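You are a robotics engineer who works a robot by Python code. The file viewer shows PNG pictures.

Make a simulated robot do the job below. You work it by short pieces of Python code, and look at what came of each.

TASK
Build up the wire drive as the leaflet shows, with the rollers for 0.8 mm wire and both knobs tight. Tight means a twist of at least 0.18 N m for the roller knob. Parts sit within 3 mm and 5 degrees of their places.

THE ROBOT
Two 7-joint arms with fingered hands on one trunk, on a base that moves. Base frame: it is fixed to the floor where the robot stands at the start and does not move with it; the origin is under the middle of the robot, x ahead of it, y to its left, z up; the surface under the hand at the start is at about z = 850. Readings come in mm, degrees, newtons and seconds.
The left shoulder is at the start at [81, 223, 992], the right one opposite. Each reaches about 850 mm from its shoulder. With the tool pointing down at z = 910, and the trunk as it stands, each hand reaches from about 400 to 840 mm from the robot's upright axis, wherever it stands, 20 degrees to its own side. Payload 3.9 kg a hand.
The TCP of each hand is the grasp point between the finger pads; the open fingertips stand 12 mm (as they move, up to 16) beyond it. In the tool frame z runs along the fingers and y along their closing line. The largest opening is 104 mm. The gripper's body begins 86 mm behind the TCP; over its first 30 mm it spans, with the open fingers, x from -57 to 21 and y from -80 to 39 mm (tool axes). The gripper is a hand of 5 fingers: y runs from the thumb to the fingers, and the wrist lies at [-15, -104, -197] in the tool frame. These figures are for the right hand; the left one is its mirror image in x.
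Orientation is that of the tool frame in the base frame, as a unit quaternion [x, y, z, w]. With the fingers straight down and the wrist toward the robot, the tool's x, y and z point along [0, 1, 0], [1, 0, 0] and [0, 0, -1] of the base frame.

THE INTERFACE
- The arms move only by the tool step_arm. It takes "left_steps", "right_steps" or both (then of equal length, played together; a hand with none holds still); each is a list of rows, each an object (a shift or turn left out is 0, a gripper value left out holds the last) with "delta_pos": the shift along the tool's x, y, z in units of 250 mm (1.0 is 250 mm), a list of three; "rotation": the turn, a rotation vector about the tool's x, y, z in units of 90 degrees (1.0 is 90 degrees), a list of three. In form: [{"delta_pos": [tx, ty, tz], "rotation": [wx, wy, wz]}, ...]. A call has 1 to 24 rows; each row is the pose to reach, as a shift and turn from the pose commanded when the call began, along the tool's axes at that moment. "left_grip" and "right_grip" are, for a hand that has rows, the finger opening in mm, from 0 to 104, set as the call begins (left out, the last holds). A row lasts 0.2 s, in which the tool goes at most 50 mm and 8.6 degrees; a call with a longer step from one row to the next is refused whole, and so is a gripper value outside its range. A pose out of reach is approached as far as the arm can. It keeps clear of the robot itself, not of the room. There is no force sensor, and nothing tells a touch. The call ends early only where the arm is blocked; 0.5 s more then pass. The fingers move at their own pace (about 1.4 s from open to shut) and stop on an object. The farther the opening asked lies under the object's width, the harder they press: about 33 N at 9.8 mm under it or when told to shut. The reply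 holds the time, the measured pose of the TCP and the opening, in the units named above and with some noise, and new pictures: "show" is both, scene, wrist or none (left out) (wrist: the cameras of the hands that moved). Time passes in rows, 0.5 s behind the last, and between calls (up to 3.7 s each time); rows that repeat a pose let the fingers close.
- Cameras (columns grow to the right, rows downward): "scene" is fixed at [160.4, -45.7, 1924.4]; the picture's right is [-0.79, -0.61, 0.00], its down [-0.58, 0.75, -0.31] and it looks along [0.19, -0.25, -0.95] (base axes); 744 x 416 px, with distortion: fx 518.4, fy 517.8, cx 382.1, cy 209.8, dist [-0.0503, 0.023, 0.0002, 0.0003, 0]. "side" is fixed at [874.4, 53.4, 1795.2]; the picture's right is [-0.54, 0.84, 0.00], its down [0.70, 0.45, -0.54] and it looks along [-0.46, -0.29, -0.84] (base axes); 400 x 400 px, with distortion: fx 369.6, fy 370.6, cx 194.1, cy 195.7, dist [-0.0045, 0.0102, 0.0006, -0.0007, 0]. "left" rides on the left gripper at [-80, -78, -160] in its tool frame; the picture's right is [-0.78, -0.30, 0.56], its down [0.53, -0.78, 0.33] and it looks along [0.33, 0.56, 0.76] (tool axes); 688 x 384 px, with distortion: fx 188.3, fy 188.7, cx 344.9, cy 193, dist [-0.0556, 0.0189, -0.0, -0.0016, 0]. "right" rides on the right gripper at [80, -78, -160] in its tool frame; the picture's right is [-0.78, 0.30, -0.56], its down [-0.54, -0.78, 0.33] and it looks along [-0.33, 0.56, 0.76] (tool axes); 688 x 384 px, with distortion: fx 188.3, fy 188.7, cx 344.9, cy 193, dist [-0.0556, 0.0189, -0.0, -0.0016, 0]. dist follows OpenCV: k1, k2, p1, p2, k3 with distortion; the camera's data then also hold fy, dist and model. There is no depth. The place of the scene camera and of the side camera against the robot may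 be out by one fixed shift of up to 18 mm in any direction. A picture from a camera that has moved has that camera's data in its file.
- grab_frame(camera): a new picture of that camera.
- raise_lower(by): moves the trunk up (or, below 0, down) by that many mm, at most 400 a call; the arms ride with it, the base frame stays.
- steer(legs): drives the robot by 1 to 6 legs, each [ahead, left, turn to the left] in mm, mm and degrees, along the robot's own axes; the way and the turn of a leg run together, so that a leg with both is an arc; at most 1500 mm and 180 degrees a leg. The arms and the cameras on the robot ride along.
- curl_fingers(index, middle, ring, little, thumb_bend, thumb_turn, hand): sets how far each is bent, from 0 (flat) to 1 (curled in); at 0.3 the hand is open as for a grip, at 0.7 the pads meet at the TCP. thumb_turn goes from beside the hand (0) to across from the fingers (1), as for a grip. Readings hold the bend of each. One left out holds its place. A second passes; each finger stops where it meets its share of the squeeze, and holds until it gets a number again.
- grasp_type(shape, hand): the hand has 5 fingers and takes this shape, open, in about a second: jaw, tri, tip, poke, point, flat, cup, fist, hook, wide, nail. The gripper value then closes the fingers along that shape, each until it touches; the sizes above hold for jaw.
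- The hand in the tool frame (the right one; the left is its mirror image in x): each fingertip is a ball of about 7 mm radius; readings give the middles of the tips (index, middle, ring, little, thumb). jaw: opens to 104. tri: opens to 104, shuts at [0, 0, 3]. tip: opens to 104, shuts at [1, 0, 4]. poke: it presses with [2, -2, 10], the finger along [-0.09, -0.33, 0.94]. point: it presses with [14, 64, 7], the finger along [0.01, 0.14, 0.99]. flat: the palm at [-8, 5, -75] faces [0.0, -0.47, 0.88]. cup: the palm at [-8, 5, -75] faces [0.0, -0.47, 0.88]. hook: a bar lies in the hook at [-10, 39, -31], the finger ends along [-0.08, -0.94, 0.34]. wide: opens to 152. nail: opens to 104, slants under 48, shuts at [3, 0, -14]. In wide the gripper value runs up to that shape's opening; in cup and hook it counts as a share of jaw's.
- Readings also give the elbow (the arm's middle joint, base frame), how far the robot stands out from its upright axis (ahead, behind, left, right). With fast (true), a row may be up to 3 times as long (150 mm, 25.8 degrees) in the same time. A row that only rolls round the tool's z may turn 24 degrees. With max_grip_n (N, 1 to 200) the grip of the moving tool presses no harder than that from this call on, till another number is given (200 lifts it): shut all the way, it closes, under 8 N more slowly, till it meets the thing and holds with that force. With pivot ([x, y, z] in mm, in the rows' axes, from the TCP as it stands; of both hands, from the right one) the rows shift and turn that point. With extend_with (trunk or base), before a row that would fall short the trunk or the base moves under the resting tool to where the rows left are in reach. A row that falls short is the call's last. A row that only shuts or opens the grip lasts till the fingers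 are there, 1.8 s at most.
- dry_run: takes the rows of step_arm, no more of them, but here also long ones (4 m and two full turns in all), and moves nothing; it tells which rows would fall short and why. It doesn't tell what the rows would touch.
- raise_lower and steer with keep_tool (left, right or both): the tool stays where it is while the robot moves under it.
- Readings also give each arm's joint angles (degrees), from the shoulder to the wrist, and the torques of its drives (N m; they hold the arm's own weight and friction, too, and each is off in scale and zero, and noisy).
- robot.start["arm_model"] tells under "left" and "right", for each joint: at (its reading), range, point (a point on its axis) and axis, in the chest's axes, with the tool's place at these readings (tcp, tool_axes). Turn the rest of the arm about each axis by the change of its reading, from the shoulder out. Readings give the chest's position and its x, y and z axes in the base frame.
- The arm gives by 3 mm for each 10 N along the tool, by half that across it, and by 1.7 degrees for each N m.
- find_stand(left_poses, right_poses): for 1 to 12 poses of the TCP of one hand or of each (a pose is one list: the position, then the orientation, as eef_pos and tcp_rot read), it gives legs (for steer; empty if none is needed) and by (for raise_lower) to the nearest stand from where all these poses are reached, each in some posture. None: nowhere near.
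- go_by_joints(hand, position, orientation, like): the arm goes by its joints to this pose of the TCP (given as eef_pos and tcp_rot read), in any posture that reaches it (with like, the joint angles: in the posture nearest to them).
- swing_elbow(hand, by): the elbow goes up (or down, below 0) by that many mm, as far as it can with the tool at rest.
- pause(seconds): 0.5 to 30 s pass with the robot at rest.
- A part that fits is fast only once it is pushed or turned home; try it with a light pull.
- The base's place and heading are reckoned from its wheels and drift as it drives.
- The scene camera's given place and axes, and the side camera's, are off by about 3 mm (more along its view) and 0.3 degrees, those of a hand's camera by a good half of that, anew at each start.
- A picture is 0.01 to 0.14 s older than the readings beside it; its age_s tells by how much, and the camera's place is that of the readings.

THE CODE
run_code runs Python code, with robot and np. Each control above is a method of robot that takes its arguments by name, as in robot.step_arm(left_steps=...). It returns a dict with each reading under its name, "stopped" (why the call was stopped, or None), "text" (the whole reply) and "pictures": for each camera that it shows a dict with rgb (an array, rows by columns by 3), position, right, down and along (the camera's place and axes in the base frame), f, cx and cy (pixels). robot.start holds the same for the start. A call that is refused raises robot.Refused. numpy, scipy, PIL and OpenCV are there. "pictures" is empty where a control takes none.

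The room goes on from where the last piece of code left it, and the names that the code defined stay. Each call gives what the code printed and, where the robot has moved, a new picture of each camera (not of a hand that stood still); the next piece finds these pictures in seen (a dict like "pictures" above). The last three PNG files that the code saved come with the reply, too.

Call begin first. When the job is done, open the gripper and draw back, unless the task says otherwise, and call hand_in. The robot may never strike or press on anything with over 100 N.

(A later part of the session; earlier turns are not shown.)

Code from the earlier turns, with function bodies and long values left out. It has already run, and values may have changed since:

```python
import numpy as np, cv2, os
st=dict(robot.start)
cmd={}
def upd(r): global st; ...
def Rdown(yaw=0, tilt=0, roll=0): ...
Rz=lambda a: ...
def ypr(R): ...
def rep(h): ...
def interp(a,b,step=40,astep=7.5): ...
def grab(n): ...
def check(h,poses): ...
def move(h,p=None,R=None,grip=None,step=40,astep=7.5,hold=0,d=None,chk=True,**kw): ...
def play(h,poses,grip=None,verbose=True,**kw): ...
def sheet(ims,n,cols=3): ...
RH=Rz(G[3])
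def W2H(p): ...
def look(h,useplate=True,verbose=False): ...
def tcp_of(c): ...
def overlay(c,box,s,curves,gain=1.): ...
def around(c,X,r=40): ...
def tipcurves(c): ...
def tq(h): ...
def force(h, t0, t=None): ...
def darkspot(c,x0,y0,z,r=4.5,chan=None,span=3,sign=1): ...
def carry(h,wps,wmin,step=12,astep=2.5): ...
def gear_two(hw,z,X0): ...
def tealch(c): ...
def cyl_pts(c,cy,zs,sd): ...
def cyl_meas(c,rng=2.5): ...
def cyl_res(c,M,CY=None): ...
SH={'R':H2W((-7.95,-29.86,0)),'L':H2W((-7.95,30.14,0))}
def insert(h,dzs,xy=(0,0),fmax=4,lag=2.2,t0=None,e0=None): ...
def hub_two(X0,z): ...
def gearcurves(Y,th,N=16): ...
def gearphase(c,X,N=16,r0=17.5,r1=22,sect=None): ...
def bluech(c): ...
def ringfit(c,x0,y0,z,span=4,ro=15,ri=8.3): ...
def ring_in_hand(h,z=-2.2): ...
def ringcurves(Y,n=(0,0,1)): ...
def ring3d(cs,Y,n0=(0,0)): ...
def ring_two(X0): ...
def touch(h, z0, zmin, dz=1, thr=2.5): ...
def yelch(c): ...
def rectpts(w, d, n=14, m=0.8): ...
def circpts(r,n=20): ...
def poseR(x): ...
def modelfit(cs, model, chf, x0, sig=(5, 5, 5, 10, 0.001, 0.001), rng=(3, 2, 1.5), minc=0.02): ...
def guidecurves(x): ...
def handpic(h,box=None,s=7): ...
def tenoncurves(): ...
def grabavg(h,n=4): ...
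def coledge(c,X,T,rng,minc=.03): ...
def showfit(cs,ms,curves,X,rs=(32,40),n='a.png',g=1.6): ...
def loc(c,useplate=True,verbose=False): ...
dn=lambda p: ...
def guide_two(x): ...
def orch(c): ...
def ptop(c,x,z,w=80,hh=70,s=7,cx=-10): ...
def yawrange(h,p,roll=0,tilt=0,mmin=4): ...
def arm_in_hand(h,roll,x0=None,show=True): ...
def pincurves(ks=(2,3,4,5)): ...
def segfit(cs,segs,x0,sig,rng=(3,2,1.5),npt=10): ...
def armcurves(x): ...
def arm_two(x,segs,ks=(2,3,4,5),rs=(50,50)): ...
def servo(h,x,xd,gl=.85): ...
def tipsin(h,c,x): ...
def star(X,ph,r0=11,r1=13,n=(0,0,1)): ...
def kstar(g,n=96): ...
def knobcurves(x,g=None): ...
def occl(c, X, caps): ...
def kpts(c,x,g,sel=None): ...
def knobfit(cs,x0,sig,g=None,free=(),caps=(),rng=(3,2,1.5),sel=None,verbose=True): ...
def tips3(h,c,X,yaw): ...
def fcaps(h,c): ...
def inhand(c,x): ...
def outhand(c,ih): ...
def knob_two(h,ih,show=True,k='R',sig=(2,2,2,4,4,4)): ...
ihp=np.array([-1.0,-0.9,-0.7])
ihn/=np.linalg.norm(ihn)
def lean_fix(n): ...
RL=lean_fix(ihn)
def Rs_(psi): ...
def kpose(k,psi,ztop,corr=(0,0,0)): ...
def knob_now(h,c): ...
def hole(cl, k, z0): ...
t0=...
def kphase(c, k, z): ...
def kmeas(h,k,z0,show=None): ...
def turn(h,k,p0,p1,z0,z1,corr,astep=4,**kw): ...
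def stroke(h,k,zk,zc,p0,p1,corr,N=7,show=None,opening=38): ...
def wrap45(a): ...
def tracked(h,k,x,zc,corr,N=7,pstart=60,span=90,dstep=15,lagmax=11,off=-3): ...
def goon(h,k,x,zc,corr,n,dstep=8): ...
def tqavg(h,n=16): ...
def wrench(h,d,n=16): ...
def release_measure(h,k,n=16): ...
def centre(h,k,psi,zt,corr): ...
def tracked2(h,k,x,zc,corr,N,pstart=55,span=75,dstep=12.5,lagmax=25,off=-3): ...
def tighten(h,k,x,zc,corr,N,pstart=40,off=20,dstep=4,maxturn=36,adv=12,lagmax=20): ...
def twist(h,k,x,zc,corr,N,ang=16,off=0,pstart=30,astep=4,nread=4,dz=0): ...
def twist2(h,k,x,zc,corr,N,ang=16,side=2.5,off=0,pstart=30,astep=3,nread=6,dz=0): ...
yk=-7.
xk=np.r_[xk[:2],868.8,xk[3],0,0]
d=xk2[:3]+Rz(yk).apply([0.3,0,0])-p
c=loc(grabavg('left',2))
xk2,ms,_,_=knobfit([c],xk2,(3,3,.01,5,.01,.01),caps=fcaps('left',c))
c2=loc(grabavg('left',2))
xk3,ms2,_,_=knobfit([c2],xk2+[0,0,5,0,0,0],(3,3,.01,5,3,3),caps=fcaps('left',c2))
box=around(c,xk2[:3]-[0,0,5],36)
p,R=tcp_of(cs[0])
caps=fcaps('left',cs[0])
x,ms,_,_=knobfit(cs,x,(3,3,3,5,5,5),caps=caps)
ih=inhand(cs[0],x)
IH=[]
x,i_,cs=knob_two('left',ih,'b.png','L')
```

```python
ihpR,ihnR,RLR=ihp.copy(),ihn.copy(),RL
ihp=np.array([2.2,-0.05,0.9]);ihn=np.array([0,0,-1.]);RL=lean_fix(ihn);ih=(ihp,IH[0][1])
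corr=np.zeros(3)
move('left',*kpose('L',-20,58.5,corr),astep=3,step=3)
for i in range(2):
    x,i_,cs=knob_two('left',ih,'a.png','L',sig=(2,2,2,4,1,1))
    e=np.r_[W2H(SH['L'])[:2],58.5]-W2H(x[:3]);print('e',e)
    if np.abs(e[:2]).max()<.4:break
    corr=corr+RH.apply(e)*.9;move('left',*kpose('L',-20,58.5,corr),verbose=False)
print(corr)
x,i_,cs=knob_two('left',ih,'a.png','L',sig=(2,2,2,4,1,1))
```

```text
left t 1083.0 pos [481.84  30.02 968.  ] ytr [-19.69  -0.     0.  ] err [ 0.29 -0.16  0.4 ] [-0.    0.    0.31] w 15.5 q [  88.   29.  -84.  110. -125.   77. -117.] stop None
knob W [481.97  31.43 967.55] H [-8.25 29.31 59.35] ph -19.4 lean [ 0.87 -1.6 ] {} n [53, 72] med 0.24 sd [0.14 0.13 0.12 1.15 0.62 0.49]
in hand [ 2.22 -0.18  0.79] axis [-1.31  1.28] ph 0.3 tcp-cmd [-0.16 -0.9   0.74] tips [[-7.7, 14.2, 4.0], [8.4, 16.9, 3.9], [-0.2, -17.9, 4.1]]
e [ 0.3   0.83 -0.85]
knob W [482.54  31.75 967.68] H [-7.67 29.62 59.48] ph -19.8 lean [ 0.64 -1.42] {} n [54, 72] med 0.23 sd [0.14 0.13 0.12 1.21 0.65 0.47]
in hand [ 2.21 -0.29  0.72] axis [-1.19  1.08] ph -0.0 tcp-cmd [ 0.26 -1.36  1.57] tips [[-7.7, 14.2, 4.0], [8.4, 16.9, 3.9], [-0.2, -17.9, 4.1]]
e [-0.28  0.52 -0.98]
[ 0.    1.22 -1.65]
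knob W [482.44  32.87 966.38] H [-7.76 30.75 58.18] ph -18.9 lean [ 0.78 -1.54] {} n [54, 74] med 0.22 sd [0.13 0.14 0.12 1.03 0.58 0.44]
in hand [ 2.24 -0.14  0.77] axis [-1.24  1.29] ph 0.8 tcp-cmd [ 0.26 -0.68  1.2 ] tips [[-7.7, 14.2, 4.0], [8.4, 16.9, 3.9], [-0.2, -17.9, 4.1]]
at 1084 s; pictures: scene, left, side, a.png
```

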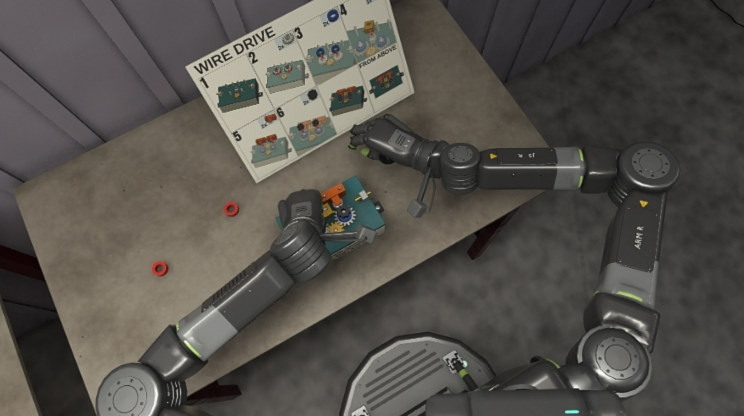

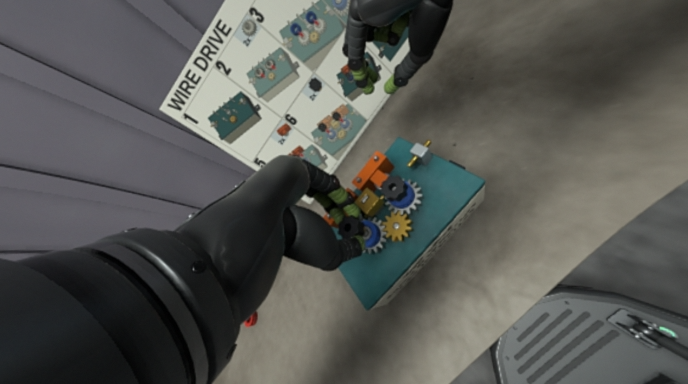

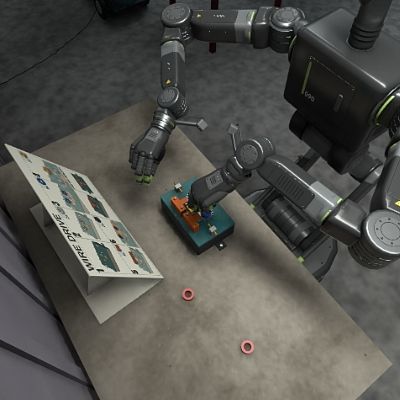

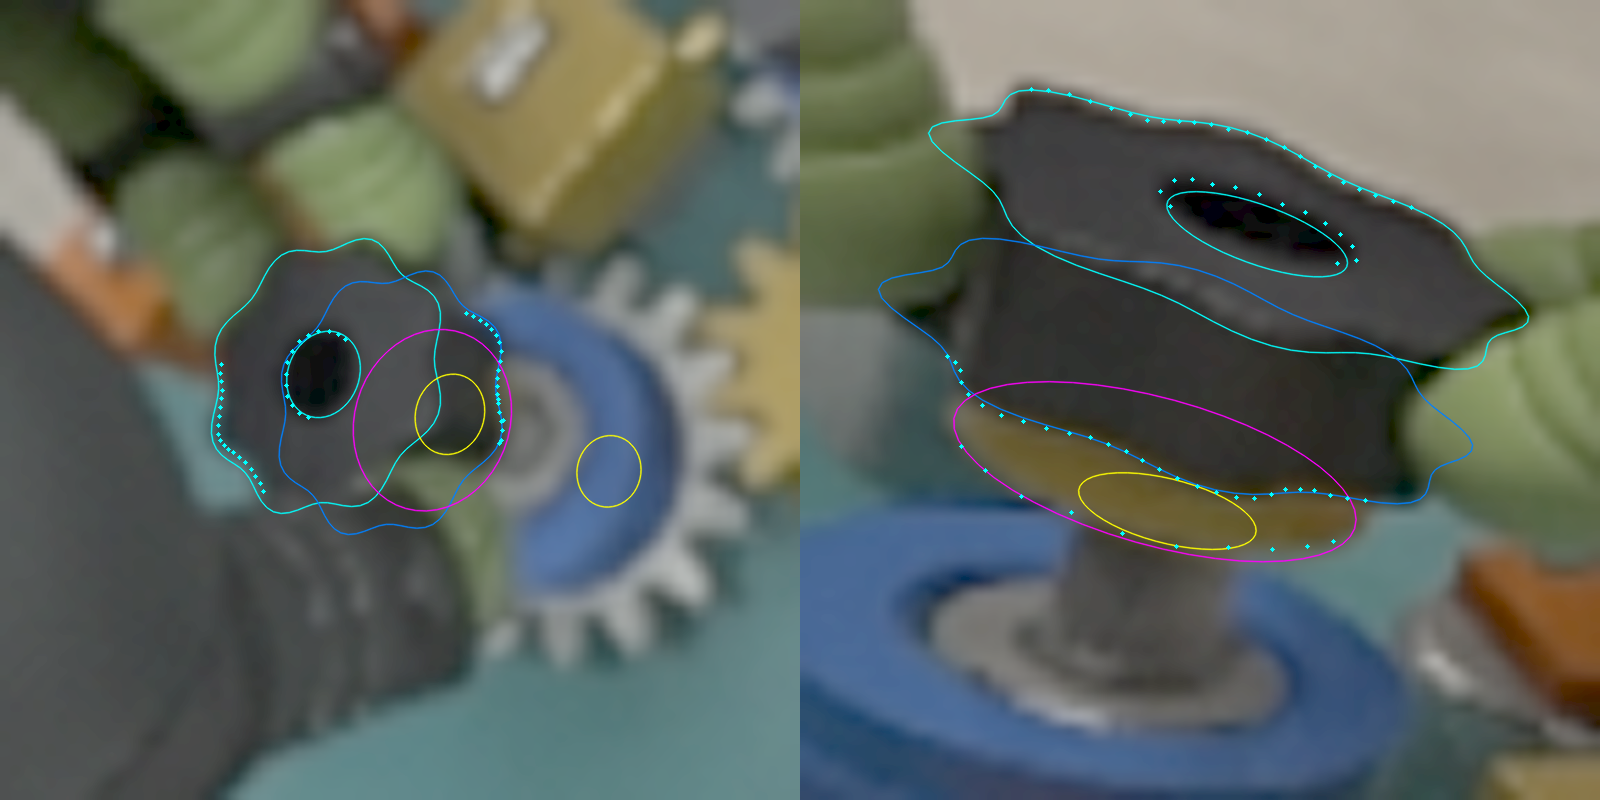

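```python
corr[1]-=0.3
zt=58.5;ts=[]
for i in range(16):
    zt-=1.0 if zt>50 else .7
    move('left',*kpose('L',-20,zt,corr),step=2,verbose=False)
    if i<2:ts.append(tq('left'));t0=np.mean(ts,0)
    F=force('left',t0);cl=look('right');c=look('left')
    print(round(zt,1),'F',F.round(1),'hand says',knob_now('left',c)[0].round(1),'hole',[round(float(v),2) for v in hole(cl,'L',zt)],'w',st['left_width'])
    if -F[2]>2.5:break
x,c,cl=kmeas('left','L',zt+1,'a.png')
```

```text
57.5 F [0. 0. 0.] hand says [-8.2 29.8 57.9] hole [58.25, -0.25, 1.0] w 15.5
56.5 F [ 0.1 -0.4 -0.3] hand says [-7.6 29.4 56.4] hole [56.25, 0.0, 1.0] w 15.4
55.5 F [ 0.2 -0.5  0.2] hand says [-8.4 29.4 55.1] hole [54.75, -1.0, 1.0] w 15.4
54.5 F [ 0.3 -0.5  0. ] hand says [-7.8 30.1 53.9] hole [54.0, -0.5, 1.0] w 15.4
53.5 F [ 0.3 -0.4 -0.1] hand says [-7.6 29.9 52.7] hole [53.0, -0.5, 1.0] w 15.4
52.5 F [-0.2  0.   0.4] hand says [-7.5 29.8 52.6] hole [53.0, -0.5, 1.0] w 15.4
51.5 F [-0.2 -0.5 -0.7] hand says [-7.5 29.6 51.9] hole [52.25, 0.0, 1.0] w 15.4
50.5 F [-0.3 -0.9 -0.4] hand says [-7.9 29.9 50.7] hole [51.25, -0.25, 1.0] w 15.4
49.5 F [ 0.2 -0.9 -0.4] hand says [-7.7 29.9 49.5] hole [50.0, -0.5, 1.0] w 15.4
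48.8 F [ 0.4 -0.6 -0.5] hand says [-7.1 30.4 48.3] hole [48.8, -0.25, 1.0] w 15.4
48.1 F [-0.7  0.1  0.1] hand says [-7.4 30.6 48.2] hole [49.1, -0.75, 1.0] w 15.4
47.4 F [-0.2 -0.3 -0.6] hand says [-7.3 30.6 47.2] hole [47.9, -0.5, 1.0] w 15.4
46.7 F [ 0.1 -1.  -1.8] hand says [-7.2 30.5 47. ] hole [47.95, 0.25, 1.0] w 15.4
46.0 F [-0.2 -2.1 -3.6] hand says [-7.4 30.3 46.9] hole [48.0, -0.5, 1.0] w 15.4
knob L H [-7.66 30.52 47.26] phase 26.1 rel 0.7 lean [-0.6 -1.7] cost 0.33 hand [-7.4 30.3 46.9] -19.6 w 15.4
at 1090 s; pictures: scene, left, side, a.png
```

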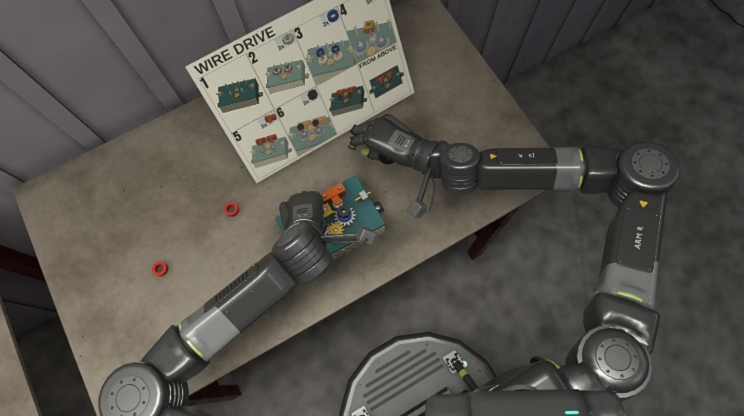

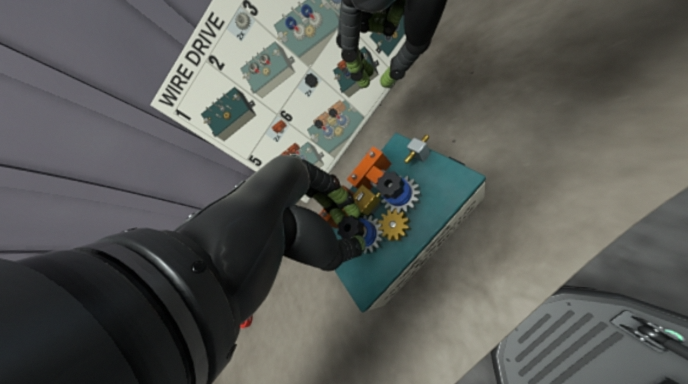

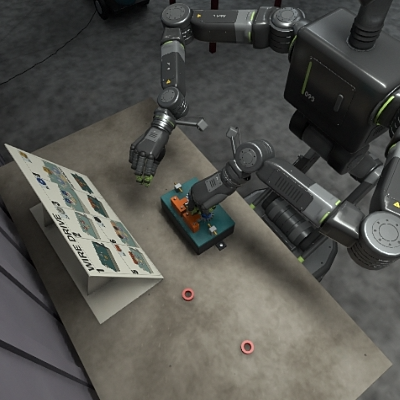

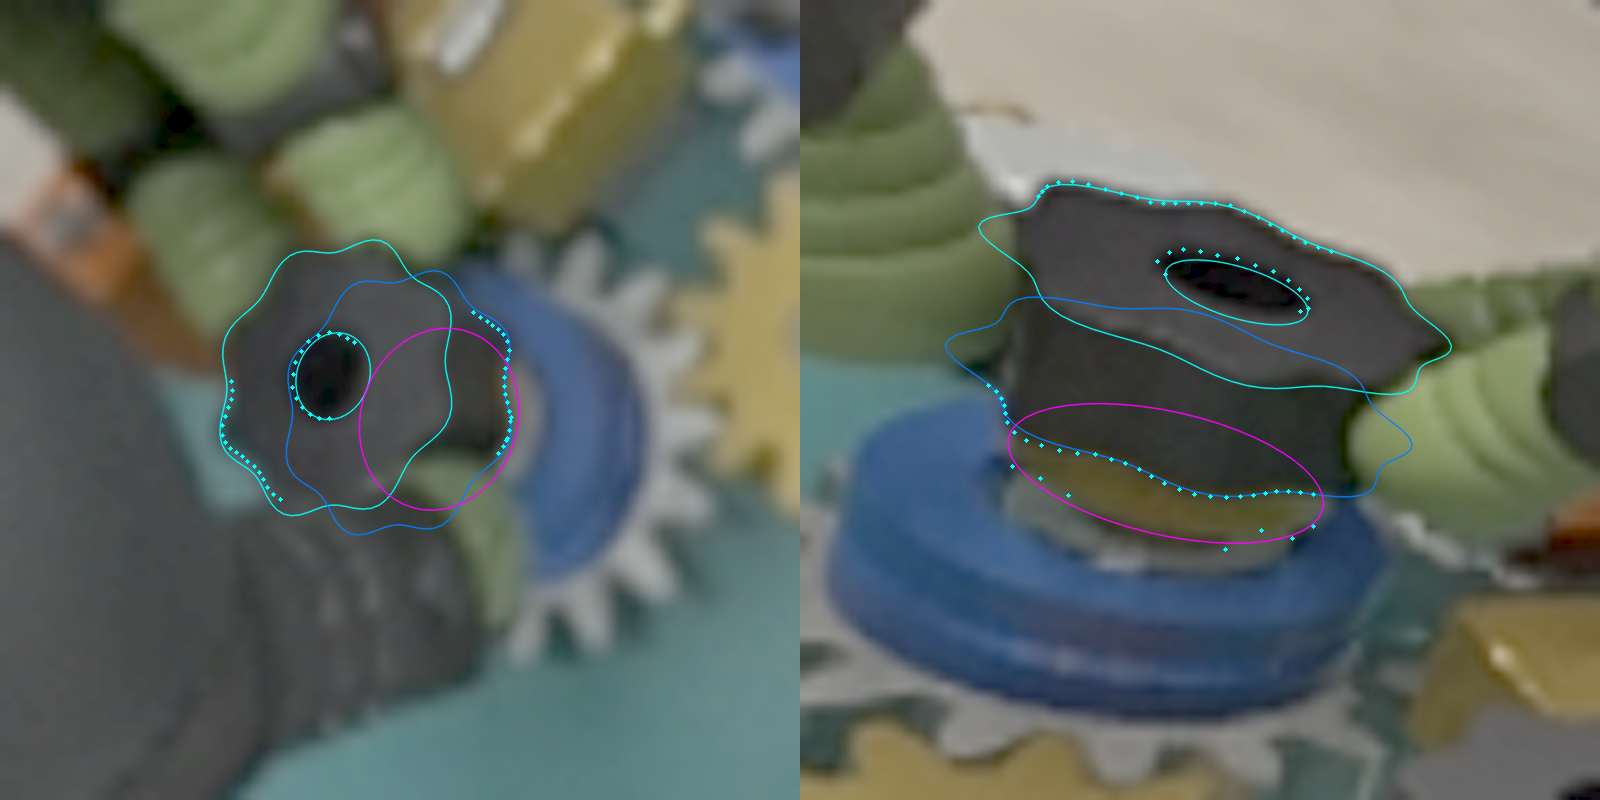

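```python
turn('left','L',-20,-45,zt,zt,corr,3)
x,c,cl=kmeas('left','L',47.2)
move('right',d=(0,-15,0),step=8,verbose=False)
move('left',grip=38,hold=4,verbose=False)
turn('left','L',-45,-20,zt,47,corr,7)
x,c,cl=kmeas('left','L',47.2)
turn('left','L',-20,45,47,47,corr,7);rep('left')
turn('left','L',45,90,47,47,corr,5);rep('left')
corr=centre('left','L',90,47,corr)
s1=grab('scene');s2=grab('side')
sheet([cv2.resize(s1['rgb'][60:360,200:500],None,fx=2.5,fy=2.5,interpolation=cv2.INTER_CUBIC),cv2.resize(s2['rgb'][50:300,80:330],None,fx=3,fy=3,interpolation=cv2.INTER_CUBIC)],'a.png',2)
```

```text
knob L H [-8.02 30.24 47.57] phase 2.0 rel 1.6 lean [-1.  -0.9] cost 0.34 hand [-7.2 30.4 46.3] -44.6 w 15.5
knob L H [-7.82 30.43 47.47] phase 2.4 rel 22.3 lean [-0.6 -1.8] cost 0.28 hand [-8.1 29.9 47.6] -19.9 w 39.2
left t 1099.2 pos [483.62  30.42 956.2 ] ytr [44.98  0.22 -0.13] err [-0.24 -1.23  1.75] [ 0.07 -0.25 -0.02] w 39.2 q [  97.   10.  -97.   95. -115.  107.  -53.] stop None
left t 1101.5 pos [483.81  33.64 955.5 ] ytr [90.15  0.02 -0.11] err [-0.65  0.41  1.05] [ 0.02 -0.11  0.15] w 39.2 q [ 101.   -2. -106.   71.  -90.  113.  -22.] stop None
centred [-8.1 29.8 47.4] corr [ 0.8  1.9 -0.6]
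at 1103 s; pictures: scene, right, left, side, a.png
```

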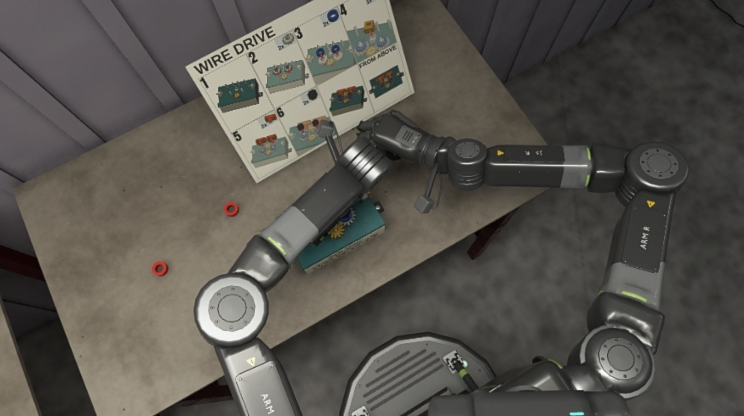

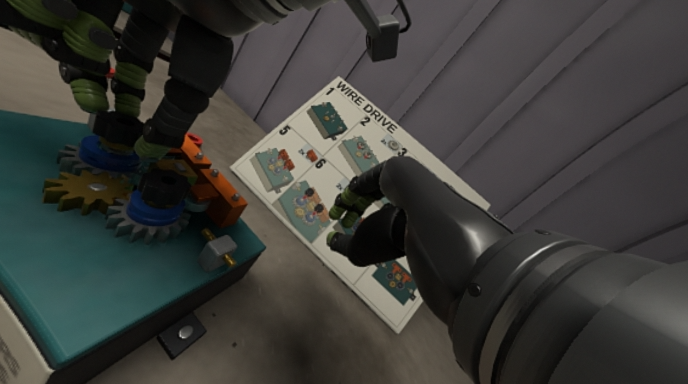

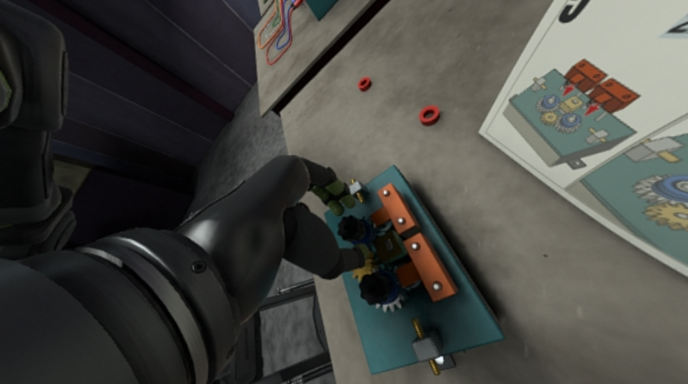

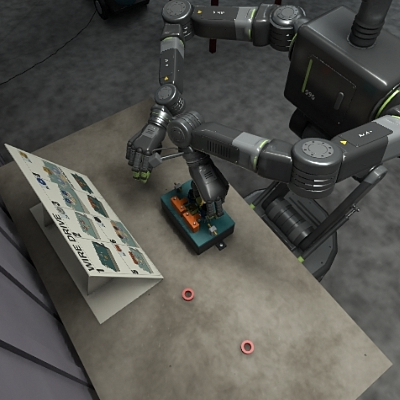

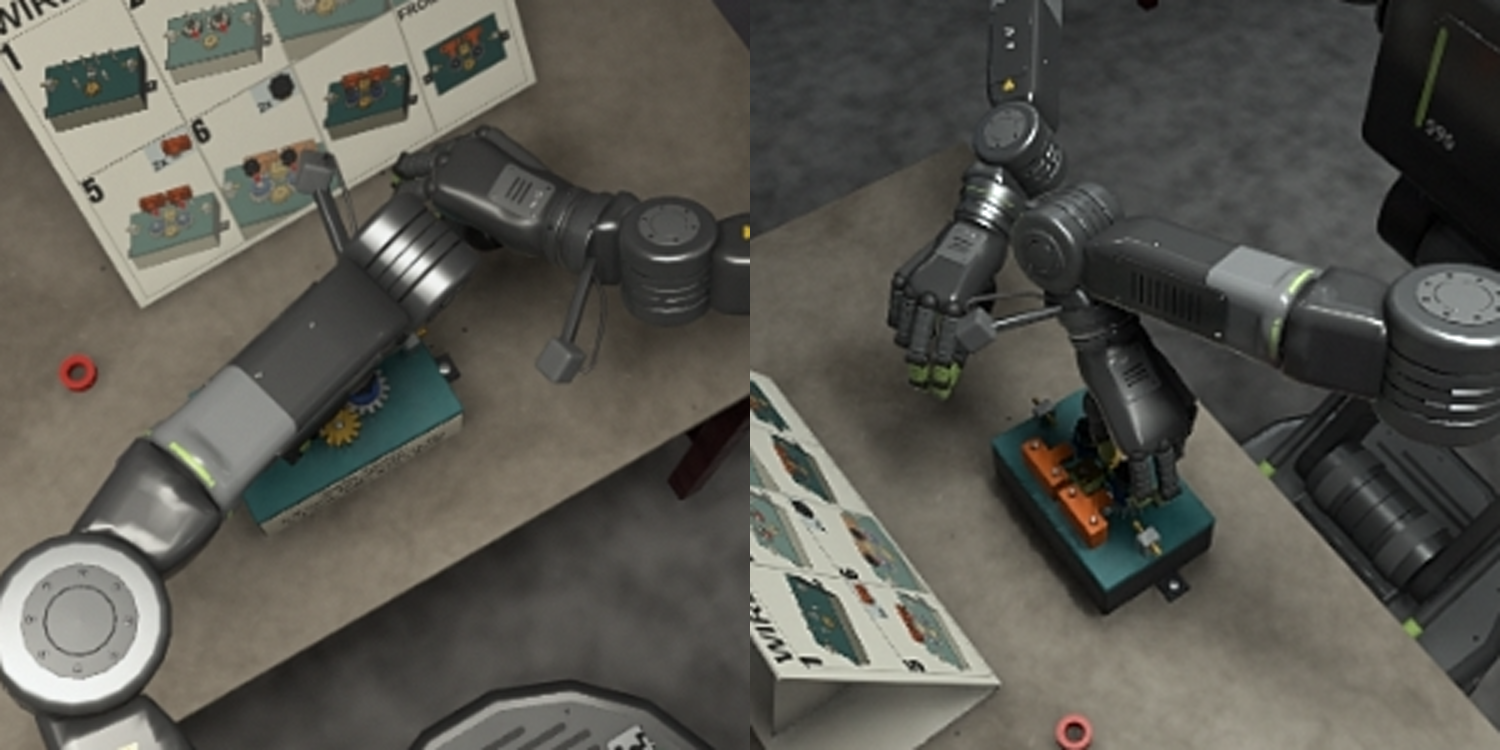

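```python
def turn2(h,k,p0,p1,z0,z1,c0,c1,astep=4):
    n=int(np.ceil(abs(p1-p0)/astep));play(h,[kpose(k,p0+(p1-p0)*u,z0+(z1-z0)*u,c0+(c1-c0)*u) for u in np.arange(1,n+1)/n],verbose=False)
cA=corr.copy();cB=np.array([0,0.9,-1.4])
move('left',grip=0,hold=10,max_grip_n=7,verbose=False)
turn2('left','L',90,90-.1,47,46.3,cA,cA)
turn2('left','L',90,-25,46.3,45.9,cA,cB)
x,c,cl=kmeas('left','L',47,'a.png');zk=W2H(x[:3])[2];zc=45.9
def strokeL(x,zc,N=7,p1=-25,press=.5):
    h,k='left','L';zk=W2H(x[:3])[2];p0=68+wrap45(x[3]-2-68)
    move(h,grip=38,hold=4,verbose=False)
    turn2(h,k,ypr(cmd[h][1])[0],p0,zc,zk-.3,cB,cA,7)
    move(h,grip=0,hold=9,max_grip_n=N,verbose=False)
    dz=1.25*(p0-p1)/360
    turn2(h,k,p0,p1,zk-.3,zk-.3-press-dz,cA,cB,4)
    x2,c,cl=kmeas(h,k,zk-dz,'a.png');print('   stroke',round(p0-p1),'sank',round(zk-W2H(x2[:3])[2],2),np.round(st[h+'_joint angles']));return x2,zk-.3-press-dz
for i in range(2):x,zc=strokeL(x,zc)
```

```text
knob L H [-7.76 30.15 47.06] phase 24.1 rel 3.7 lean [-0.5 -2.1] cost 0.35 hand [-8.3 28.8 46.5] -24.7 w 18.3
knob L H [-7.68 30.09 46.77] phase 27.3 rel 7.2 lean [-0.3 -2.3] cost 0.34 hand [-7.4 30.3 47. ] -24.9 w 17.2
   stroke 92 sank 0.29 [ 111.   27. -114.  110. -117.   52. -109.]
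knob L H [-7.7  30.48 46.19] phase 26.4 rel 6.3 lean [-0.7 -1.8] cost 0.36 hand [-8.8 28.8 46.5] -24.9 w 18.7
   stroke 95 sank 0.58 [ 113.   27. -115.  111. -116.   52. -108.]
at 1140 s; pictures: scene, left, side, a.png
```

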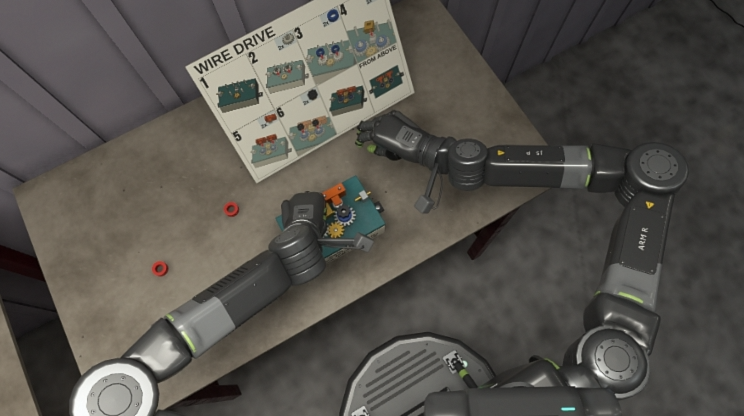

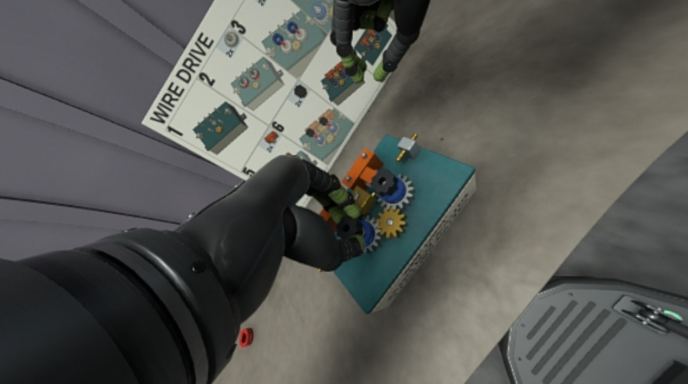

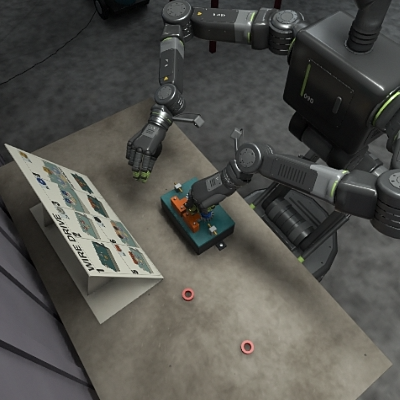

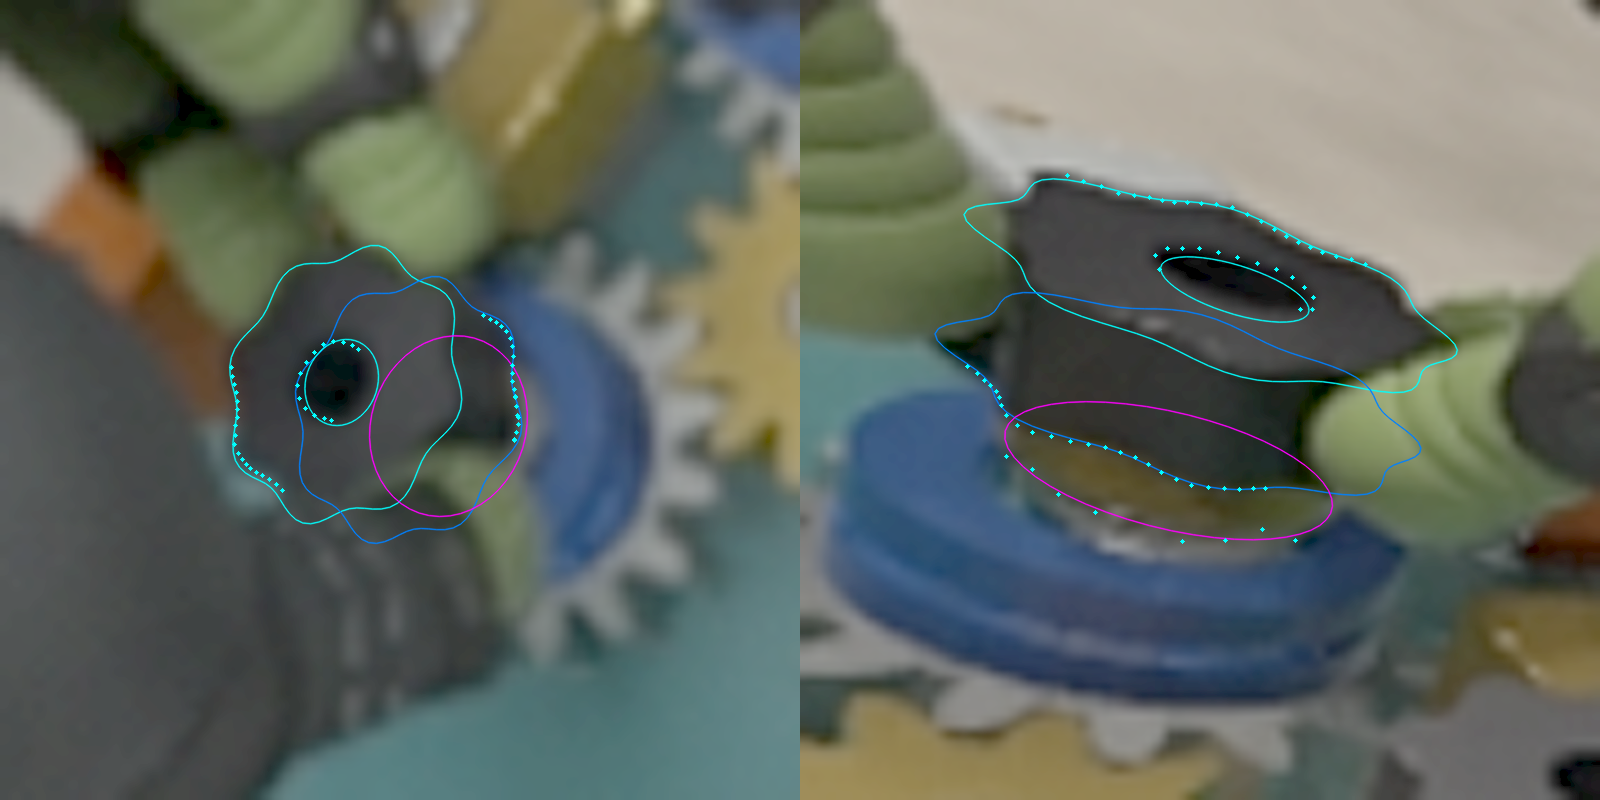

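```python
move('left',grip=38,hold=4,verbose=False)
r=upd(robot.swing_elbow(hand='left',by=-50));rep('left')
cB=np.array([0.2,1.3,-1.4])
for i in range(7):
    x,zc=strokeL(x,zc,p1=-38 if i%2==0 else -30)
    if W2H(x[:3])[2]<44.0:break
```

```text
left t 1143.2 pos [481.63  30.26 954.2 ] ytr [-24.88   0.23   0.28] err [ 0.26 -0.89  0.86] [ 0.15 -0.33  0.12] w 38.9 q [ 105.   30. -103.  111. -117.   61. -114.] stop None
knob L H [-7.69 30.11 46.18] phase 14.0 rel 6.8 lean [ 0.1 -3. ] cost 0.3 hand [-8.4 30.6 46.1] -37.8 w 18.7
   stroke 107 sank 0.01 [ 112.   31. -112.  109. -108.   46. -129.]
knob L H [-7.77 30.3  45.68] phase 19.1 rel 4.1 lean [-0.2 -2.6] cost 0.35 hand [-7.3 30.  46.6] -30.0 w 18.7
   stroke 87 sank 0.5 [ 114.   29. -112.  111. -112.   50. -117.]
knob L H [-7.78 30.17 45.45] phase 11.6 rel 4.7 lean [ 0.1 -2.7] cost 0.34 hand [-7.7 29.7 45.7] -38.1 w 17.4
   stroke 100 sank 0.23 [ 114.   31. -113.  110. -107.   45. -129.]
knob L H [-7.75 30.04 45.28] phase 19.7 rel 4.6 lean [-0.1 -2.6] cost 0.35 hand [-7.6 30.1 46.1] -30.0 w 18.4
   stroke 85 sank 0.17 [ 111.   29. -112.  111. -114.   51. -117.]
knob L H [-7.85 29.84 45.13] phase 12.9 rel 5.5 lean [-0. -2.] cost 0.34 hand [-7.3 30.3 45.2] -37.6 w 17.4
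   stroke 101 sank 0.15 [ 112.   31. -111.  110. -108.   47. -129.]
knob L H [-7.94 30.15 44.68] phase 19.3 rel 4.2 lean [-1.  -1.7] cost 0.37 hand [-7.5 30.1 45.7] -29.9 w 18.0
   stroke 86 sank 0.45 [ 113.   30. -110.  111. -112.   52. -118.]
knob L H [-7.84 29.91 44.47] phase 12.0 rel 5.0 lean [-0.3 -2.9] cost 0.34 hand [-7.2 29.9 45.2] -38.0 w 16.3
   stroke 100 sank 0.22 [ 111.   31. -110.  110. -109.   47. -130.]
at 1239 s; pictures: scene, left, side, a.png
```

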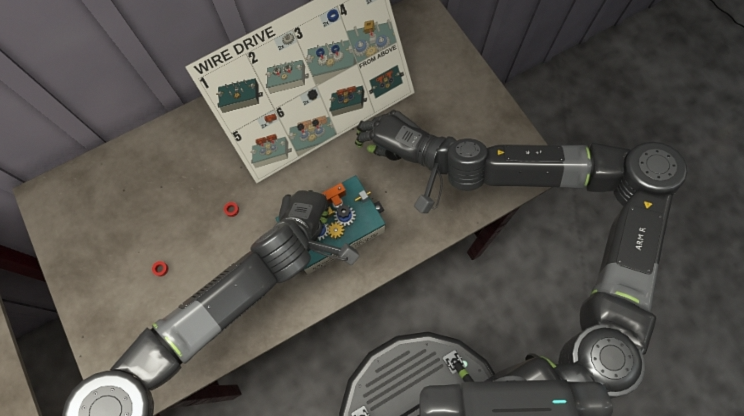

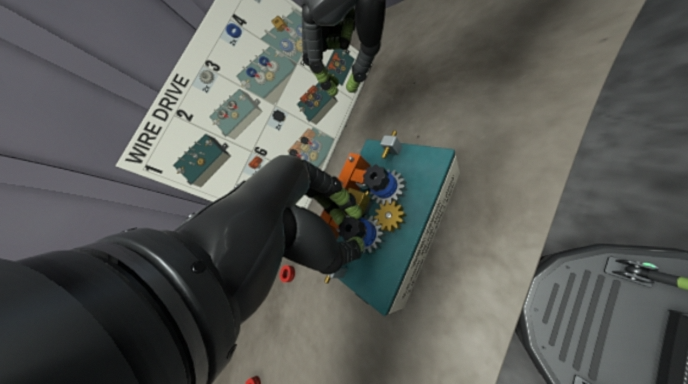

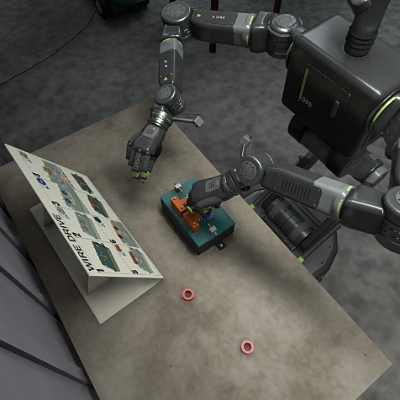

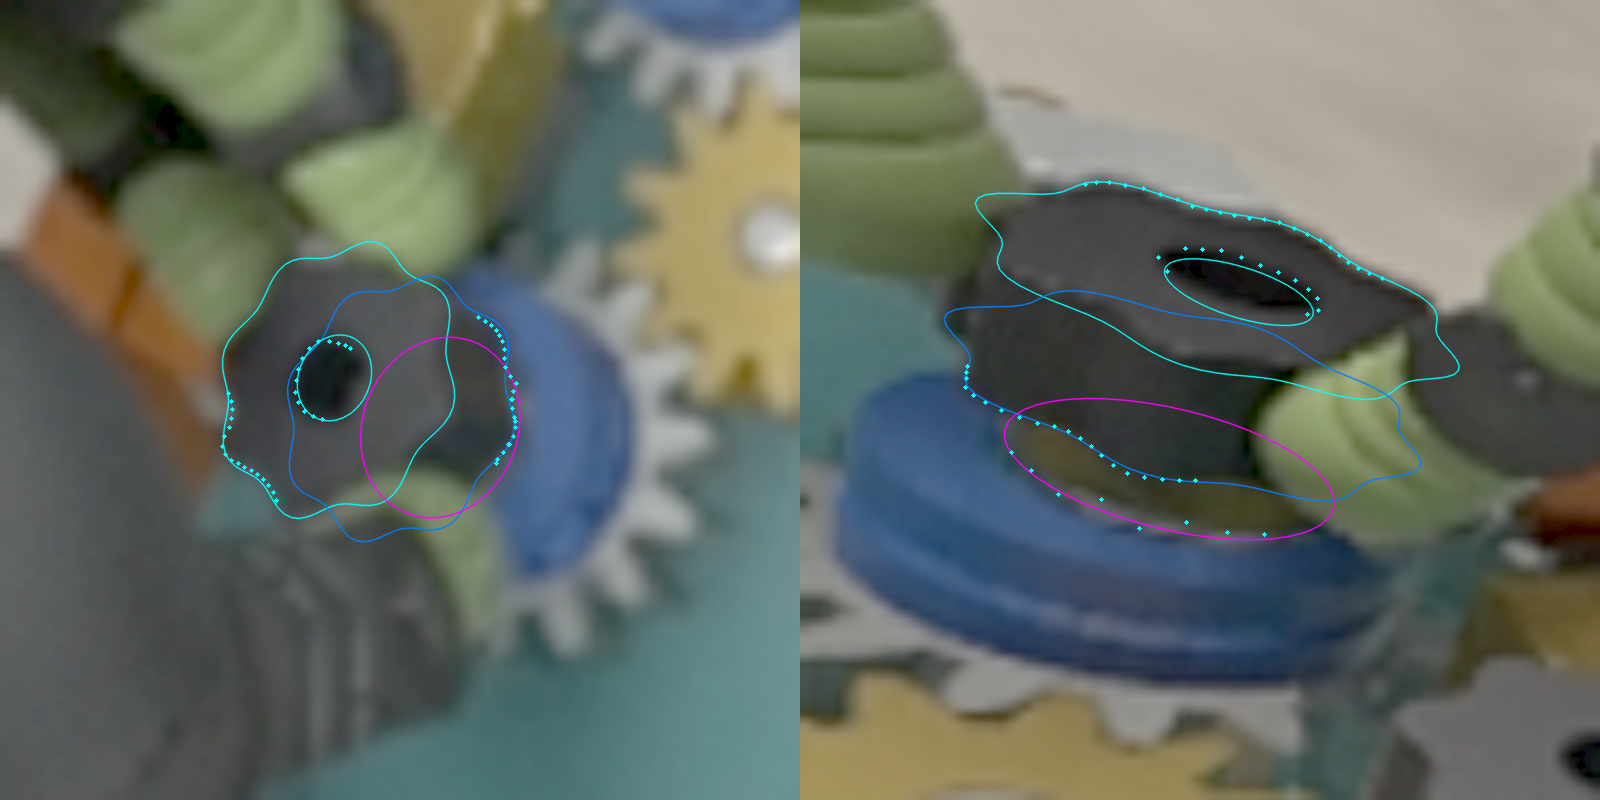

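```python
cB=np.array([0.0,1.3,-2.0])
for i in range(3):
    x,zc=strokeL(x,zc,p1=-30)
    if abs(wrap45(x[3]+30))>12:break
```

```text
knob L H [-7.88 30.31 44.14] phase 17.7 rel 2.7 lean [-1.1 -2. ] cost 0.33 hand [-8.2 30.  45.2] -30.0 w 18.0
   stroke 85 sank 0.32 [ 113.   30. -109.  112. -112.   53. -118.]
knob L H [-7.97 30.08 43.89] phase 20.4 rel 5.2 lean [-1.4 -2.1] cost 0.34 hand [-7.5 30.8 44.4] -29.8 w 18.3
   stroke 91 sank 0.25 [ 113.   30. -110.  111. -112.   53. -118.]
knob L H [-8.13 30.03 43.89] phase 20.3 rel 5.3 lean [-1.6 -1.4] cost 0.35 hand [-8.1 30.2 44.5] -29.9 w 18.2
   stroke 93 sank 0.0 [ 114.   30. -109.  112. -111.   53. -118.]
at 1278 s; pictures: scene, left, side, a.png
```

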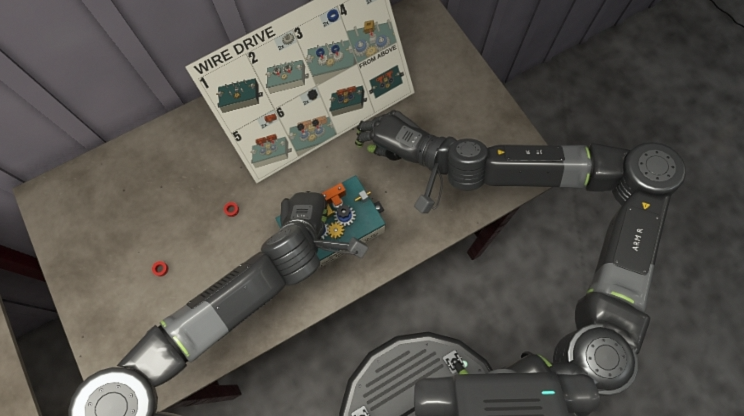

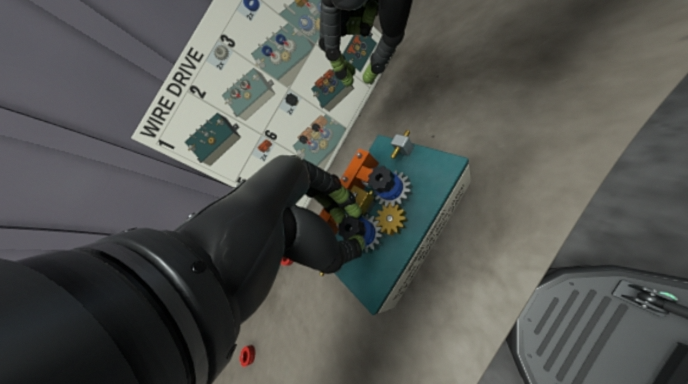

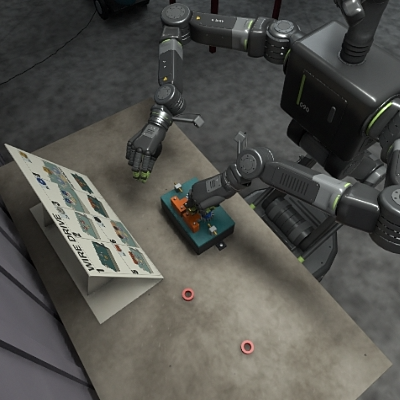

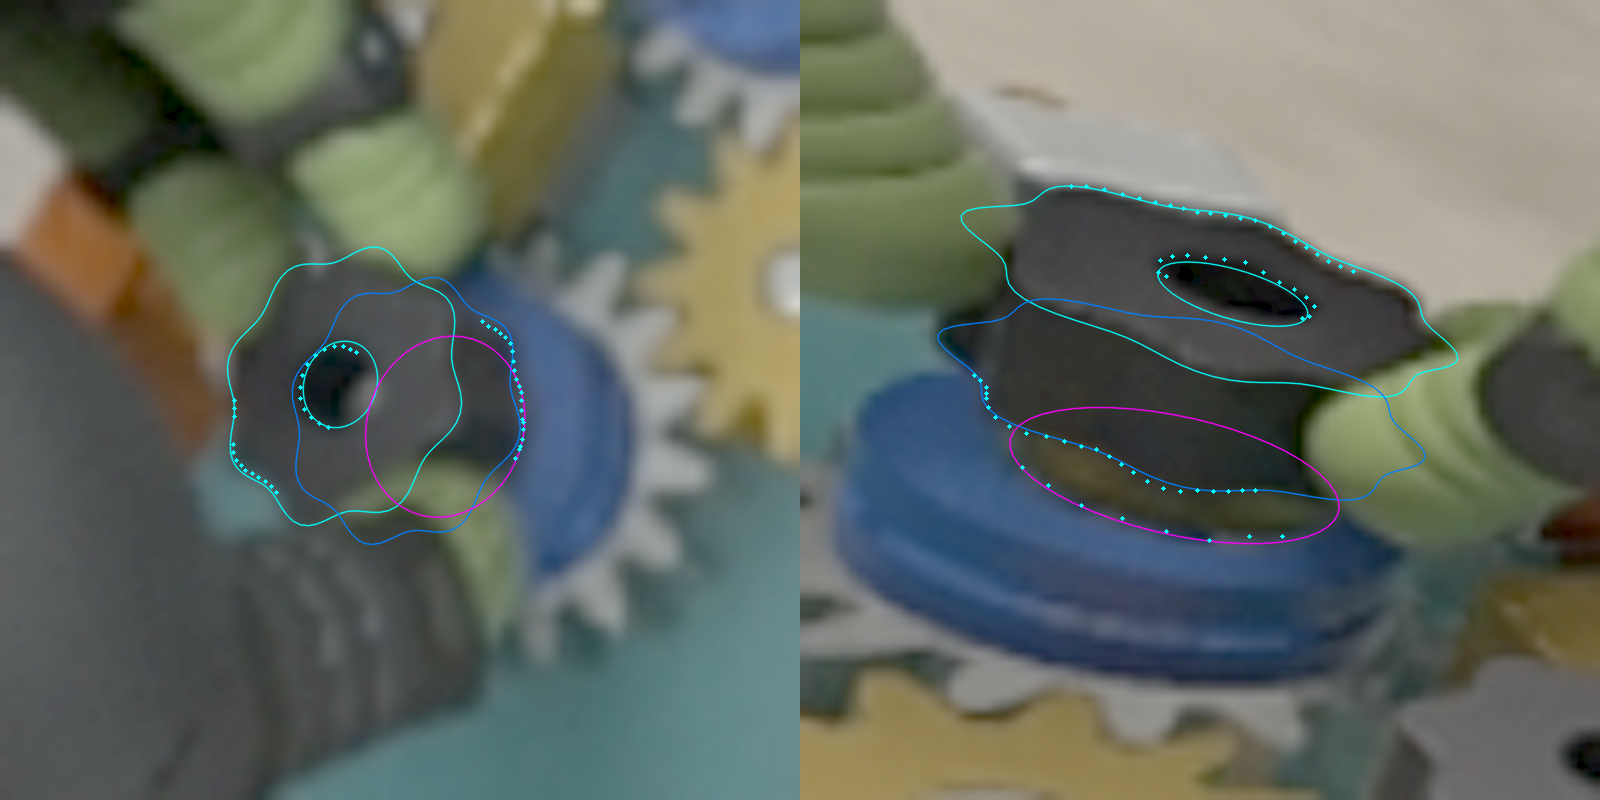

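```python
corr=cB.copy()
for i in range(4):
    x,zc,corr,tot=tracked2('left','L',x,zc,corr,12,pstart=25,span=60,dstep=12,lagmax=15,off=-3)
    print('--- knob turned',round(tot,1))
    if tot<46:break
```

```text
centred [-8.1 29.8 43.3] corr [ 0.2 -0.1 -2.9]
knob L H [-7.74 29.72 43.83] phase 19.7 rel 2.4 lean [ 0.1 -3.8] cost 0.4 hand [-8.2 29.4 43.1] 17.3 w 18.6
   tips [[-7.6, 14.3, 3.8], [8.5, 18.2, 3.6], [0.5, -17.7, 3.3]]
knob L H [-7.86 29.86 43.63] phase 10.7 rel 5.0 lean [-2.1 -2.3] cost 0.33 hand [-8.  29.6 43.3] 5.7 w 17.6
   hand turned 12.0 knob 9.6 lag 2.4 [-1.58  0.45 -0.04] [[-8.6, 12.9, 4.2], [8.0, 16.6, 4.1], [-1.2, -17.9, 3.5]]
knob L H [-8.13 29.77 44.41] phase 4.8 rel 11.4 lean [-0.3  0.3] cost 0.39 hand [-8.2 29.1 43.2] -6.6 w 17.2
   hand turned 24.0 knob 15.5 lag 8.5 [-1.49  0.11 -0.08] [[-8.6, 12.9, 4.2], [8.9, 17.4, 3.9], [-0.9, -17.8, 3.0]]
knob L H [-8.09 29.83 43.76] phase 35.0 rel 8.3 lean [ 0.2 -3.2] cost 0.34 hand [-8.7 29.1 42.4] -18.3 w 19.2
   hand turned 36.0 knob 30.3 lag 5.7 [-1.17  0.18 -0.09] [[-7.8, 14.6, 4.6], [8.9, 17.4, 3.9], [0.2, -17.2, 3.1]]
knob L H [-8.02 29.99 43.58] phase 20.0 rel 5.4 lean [-0.7 -3. ] cost 0.36 hand [-8.7 29.3 42.6] -30.5 w 18.9
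   hand turned 48.0 knob 45.4 lag 2.6 [-1.6  -0.2  -0.09] [[-8.5, 12.8, 3.5], [7.9, 16.5, 4.4], [0.1, -16.8, 2.6]]
knob L H [-8.09 29.85 43.31] phase 9.9 rel 7.3 lean [-0.1 -3.3] cost 0.37 hand [-9.3 29.6 42.7] -42.4 w 17.0
   hand turned 60.0 knob 55.4 lag 4.6 [-0.94 -0.38 -0.13] [[-8.8, 13.9, 3.5], [9.8, 16.9, 4.6], [0.1, -16.8, 2.6]]
--- knob turned 55.4
centred [-8.1 30.  43.6] corr [ 0.4  0.2 -1.5]
knob L H [-7.92 29.85 43.42] phase 8.1 rel 1.0 lean [-2.5 -2.6] cost 0.48 hand [-7.9 30.1 43.5] 7.0 w 16.6
   tips [[-8.7, 12.6, 4.4], [8.9, 16.1, 4.1], [-0.5, -17.8, 3.2]]
knob L H [-8.15 29.79 43.6 ] phase 43.9 rel 3.8 lean [-1.  -2.7] cost 0.34 hand [-7.8 30.2 43.7] -4.9 w 16.2
   hand turned 12.0 knob 11.0 lag 1.0 [-1.18 -0.29 -0.04] [[-8.7, 12.6, 4.4], [8.9, 16.1, 4.1], [-0.5, -17.8, 3.2]]
knob L H [-8.01 30.02 43.29] phase 35.1 rel 6.9 lean [-0.2 -3.7] cost 0.3 hand [-7.5 30.8 43.2] -16.8 w 17.0
   hand turned 24.0 knob 19.7 lag 4.3 [-0.69 -0.31 -0.02] [[-8.7, 12.6, 4.4], [8.9, 16.1, 4.1], [-0.4, -17.5, 2.6]]
knob L H [-8.01 30.13 43.24] phase 21.2 rel 4.9 lean [-0.5 -3.1] cost 0.37 hand [-8.2 30.2 43.6] -28.7 w 16.0
   hand turned 36.0 knob 33.6 lag 2.4 [-0.8  -0.82  0.05] [[-8.7, 12.6, 4.4], [8.9, 16.1, 4.1], [0.4, -17.4, 3.8]]
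knob L H [-8.01 30.06 43.37] phase 13.7 rel 9.6 lean [-0.5 -3.2] cost 0.35 hand [-7.4 30.3 43.2] -40.8 w 16.9
   hand turned 48.0 knob 41.1 lag 6.9 [-0.22 -1.14  0.05] [[-8.7, 12.6, 4.4], [8.9, 16.1, 4.1], [-0.6, -17.8, 3.0]]
knob L H [-8.31 29.92 43.46] phase 44.6 rel 7.6 lean [-0.1 -2.7] cost 0.37 hand [-7.1 29.7 42.9] -53.0 w 17.4
   hand turned 60.0 knob 55.2 lag 4.8 [-0.01 -1.46  0.04] [[-9.1, 12.3, 2.9], [9.0, 15.3, 4.7], [-1.1, -19.4, 3.2]]
--- knob turned 55.2
centred [-7.9 30.3 42.5] corr [ 0.8  1.8 -3.1]
knob L H [-7.48 30.3  43.03] phase 44.9 rel 3.1 lean [-0.2 -1.9] cost 0.35 hand [-8.1 30.1 42.5] 41.8 w 17.0
   tips [[-10.5, 13.8, 3.7], [7.4, 16.2, 4.5], [-0.5, -18.7, 3.2]]
knob L H [-7.31 29.96 43.32] phase 38.6 rel 8.6 lean [ 0.1 -2.8] cost 0.36 hand [-7.7 30.  42.9] 30.0 w 15.5
   hand turned 12.0 knob 6.0 lag 6.0 [-1.14  0.43 -0.09] [[-9.1, 13.0, 3.9], [8.7, 16.3, 4.1], [-0.8, -18.6, 3.0]]
knob L H [-7.54 30.06 43.08] phase 24.5 rel 6.6 lean [-0.2 -4.5] cost 0.42 hand [-7.5 29.5 42.7] 18.0 w 16.0
   hand turned 24.0 knob 20.1 lag 3.9 [-1.52  0.7  -0.13] [[-8.7, 12.5, 3.1], [8.7, 16.3, 4.1], [0.7, -17.6, 3.0]]
knob L H [-7.68 30.01 43.16] phase 16.3 rel 10.2 lean [-2.4 -3. ] cost 0.34 hand [-8.  29.5 42.3] 6.1 w 16.3
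   hand turned 36.0 knob 28.3 lag 7.7 [-1.36  0.51 -0.18] [[-8.7, 12.5, 3.1], [9.6, 16.2, 3.4], [-1.3, -17.4, 3.4]]
knob L H [-7.71 30.03 43.13] phase 12.4 rel 18.1 lean [-1.1 -4. ] cost 0.37 hand [-7.6 29.7 42.3] -5.8 w 16.6
   hand turned 48.0 knob 32.3 lag 15.7 [-1.27  0.3  -0.27] [[-7.3, 12.7, 3.5], [9.0, 15.3, 3.1], [-1.6, -16.8, 2.9]]
--- knob turned 32.3
at 1324 s; pictures: scene, left, side, b.png
```

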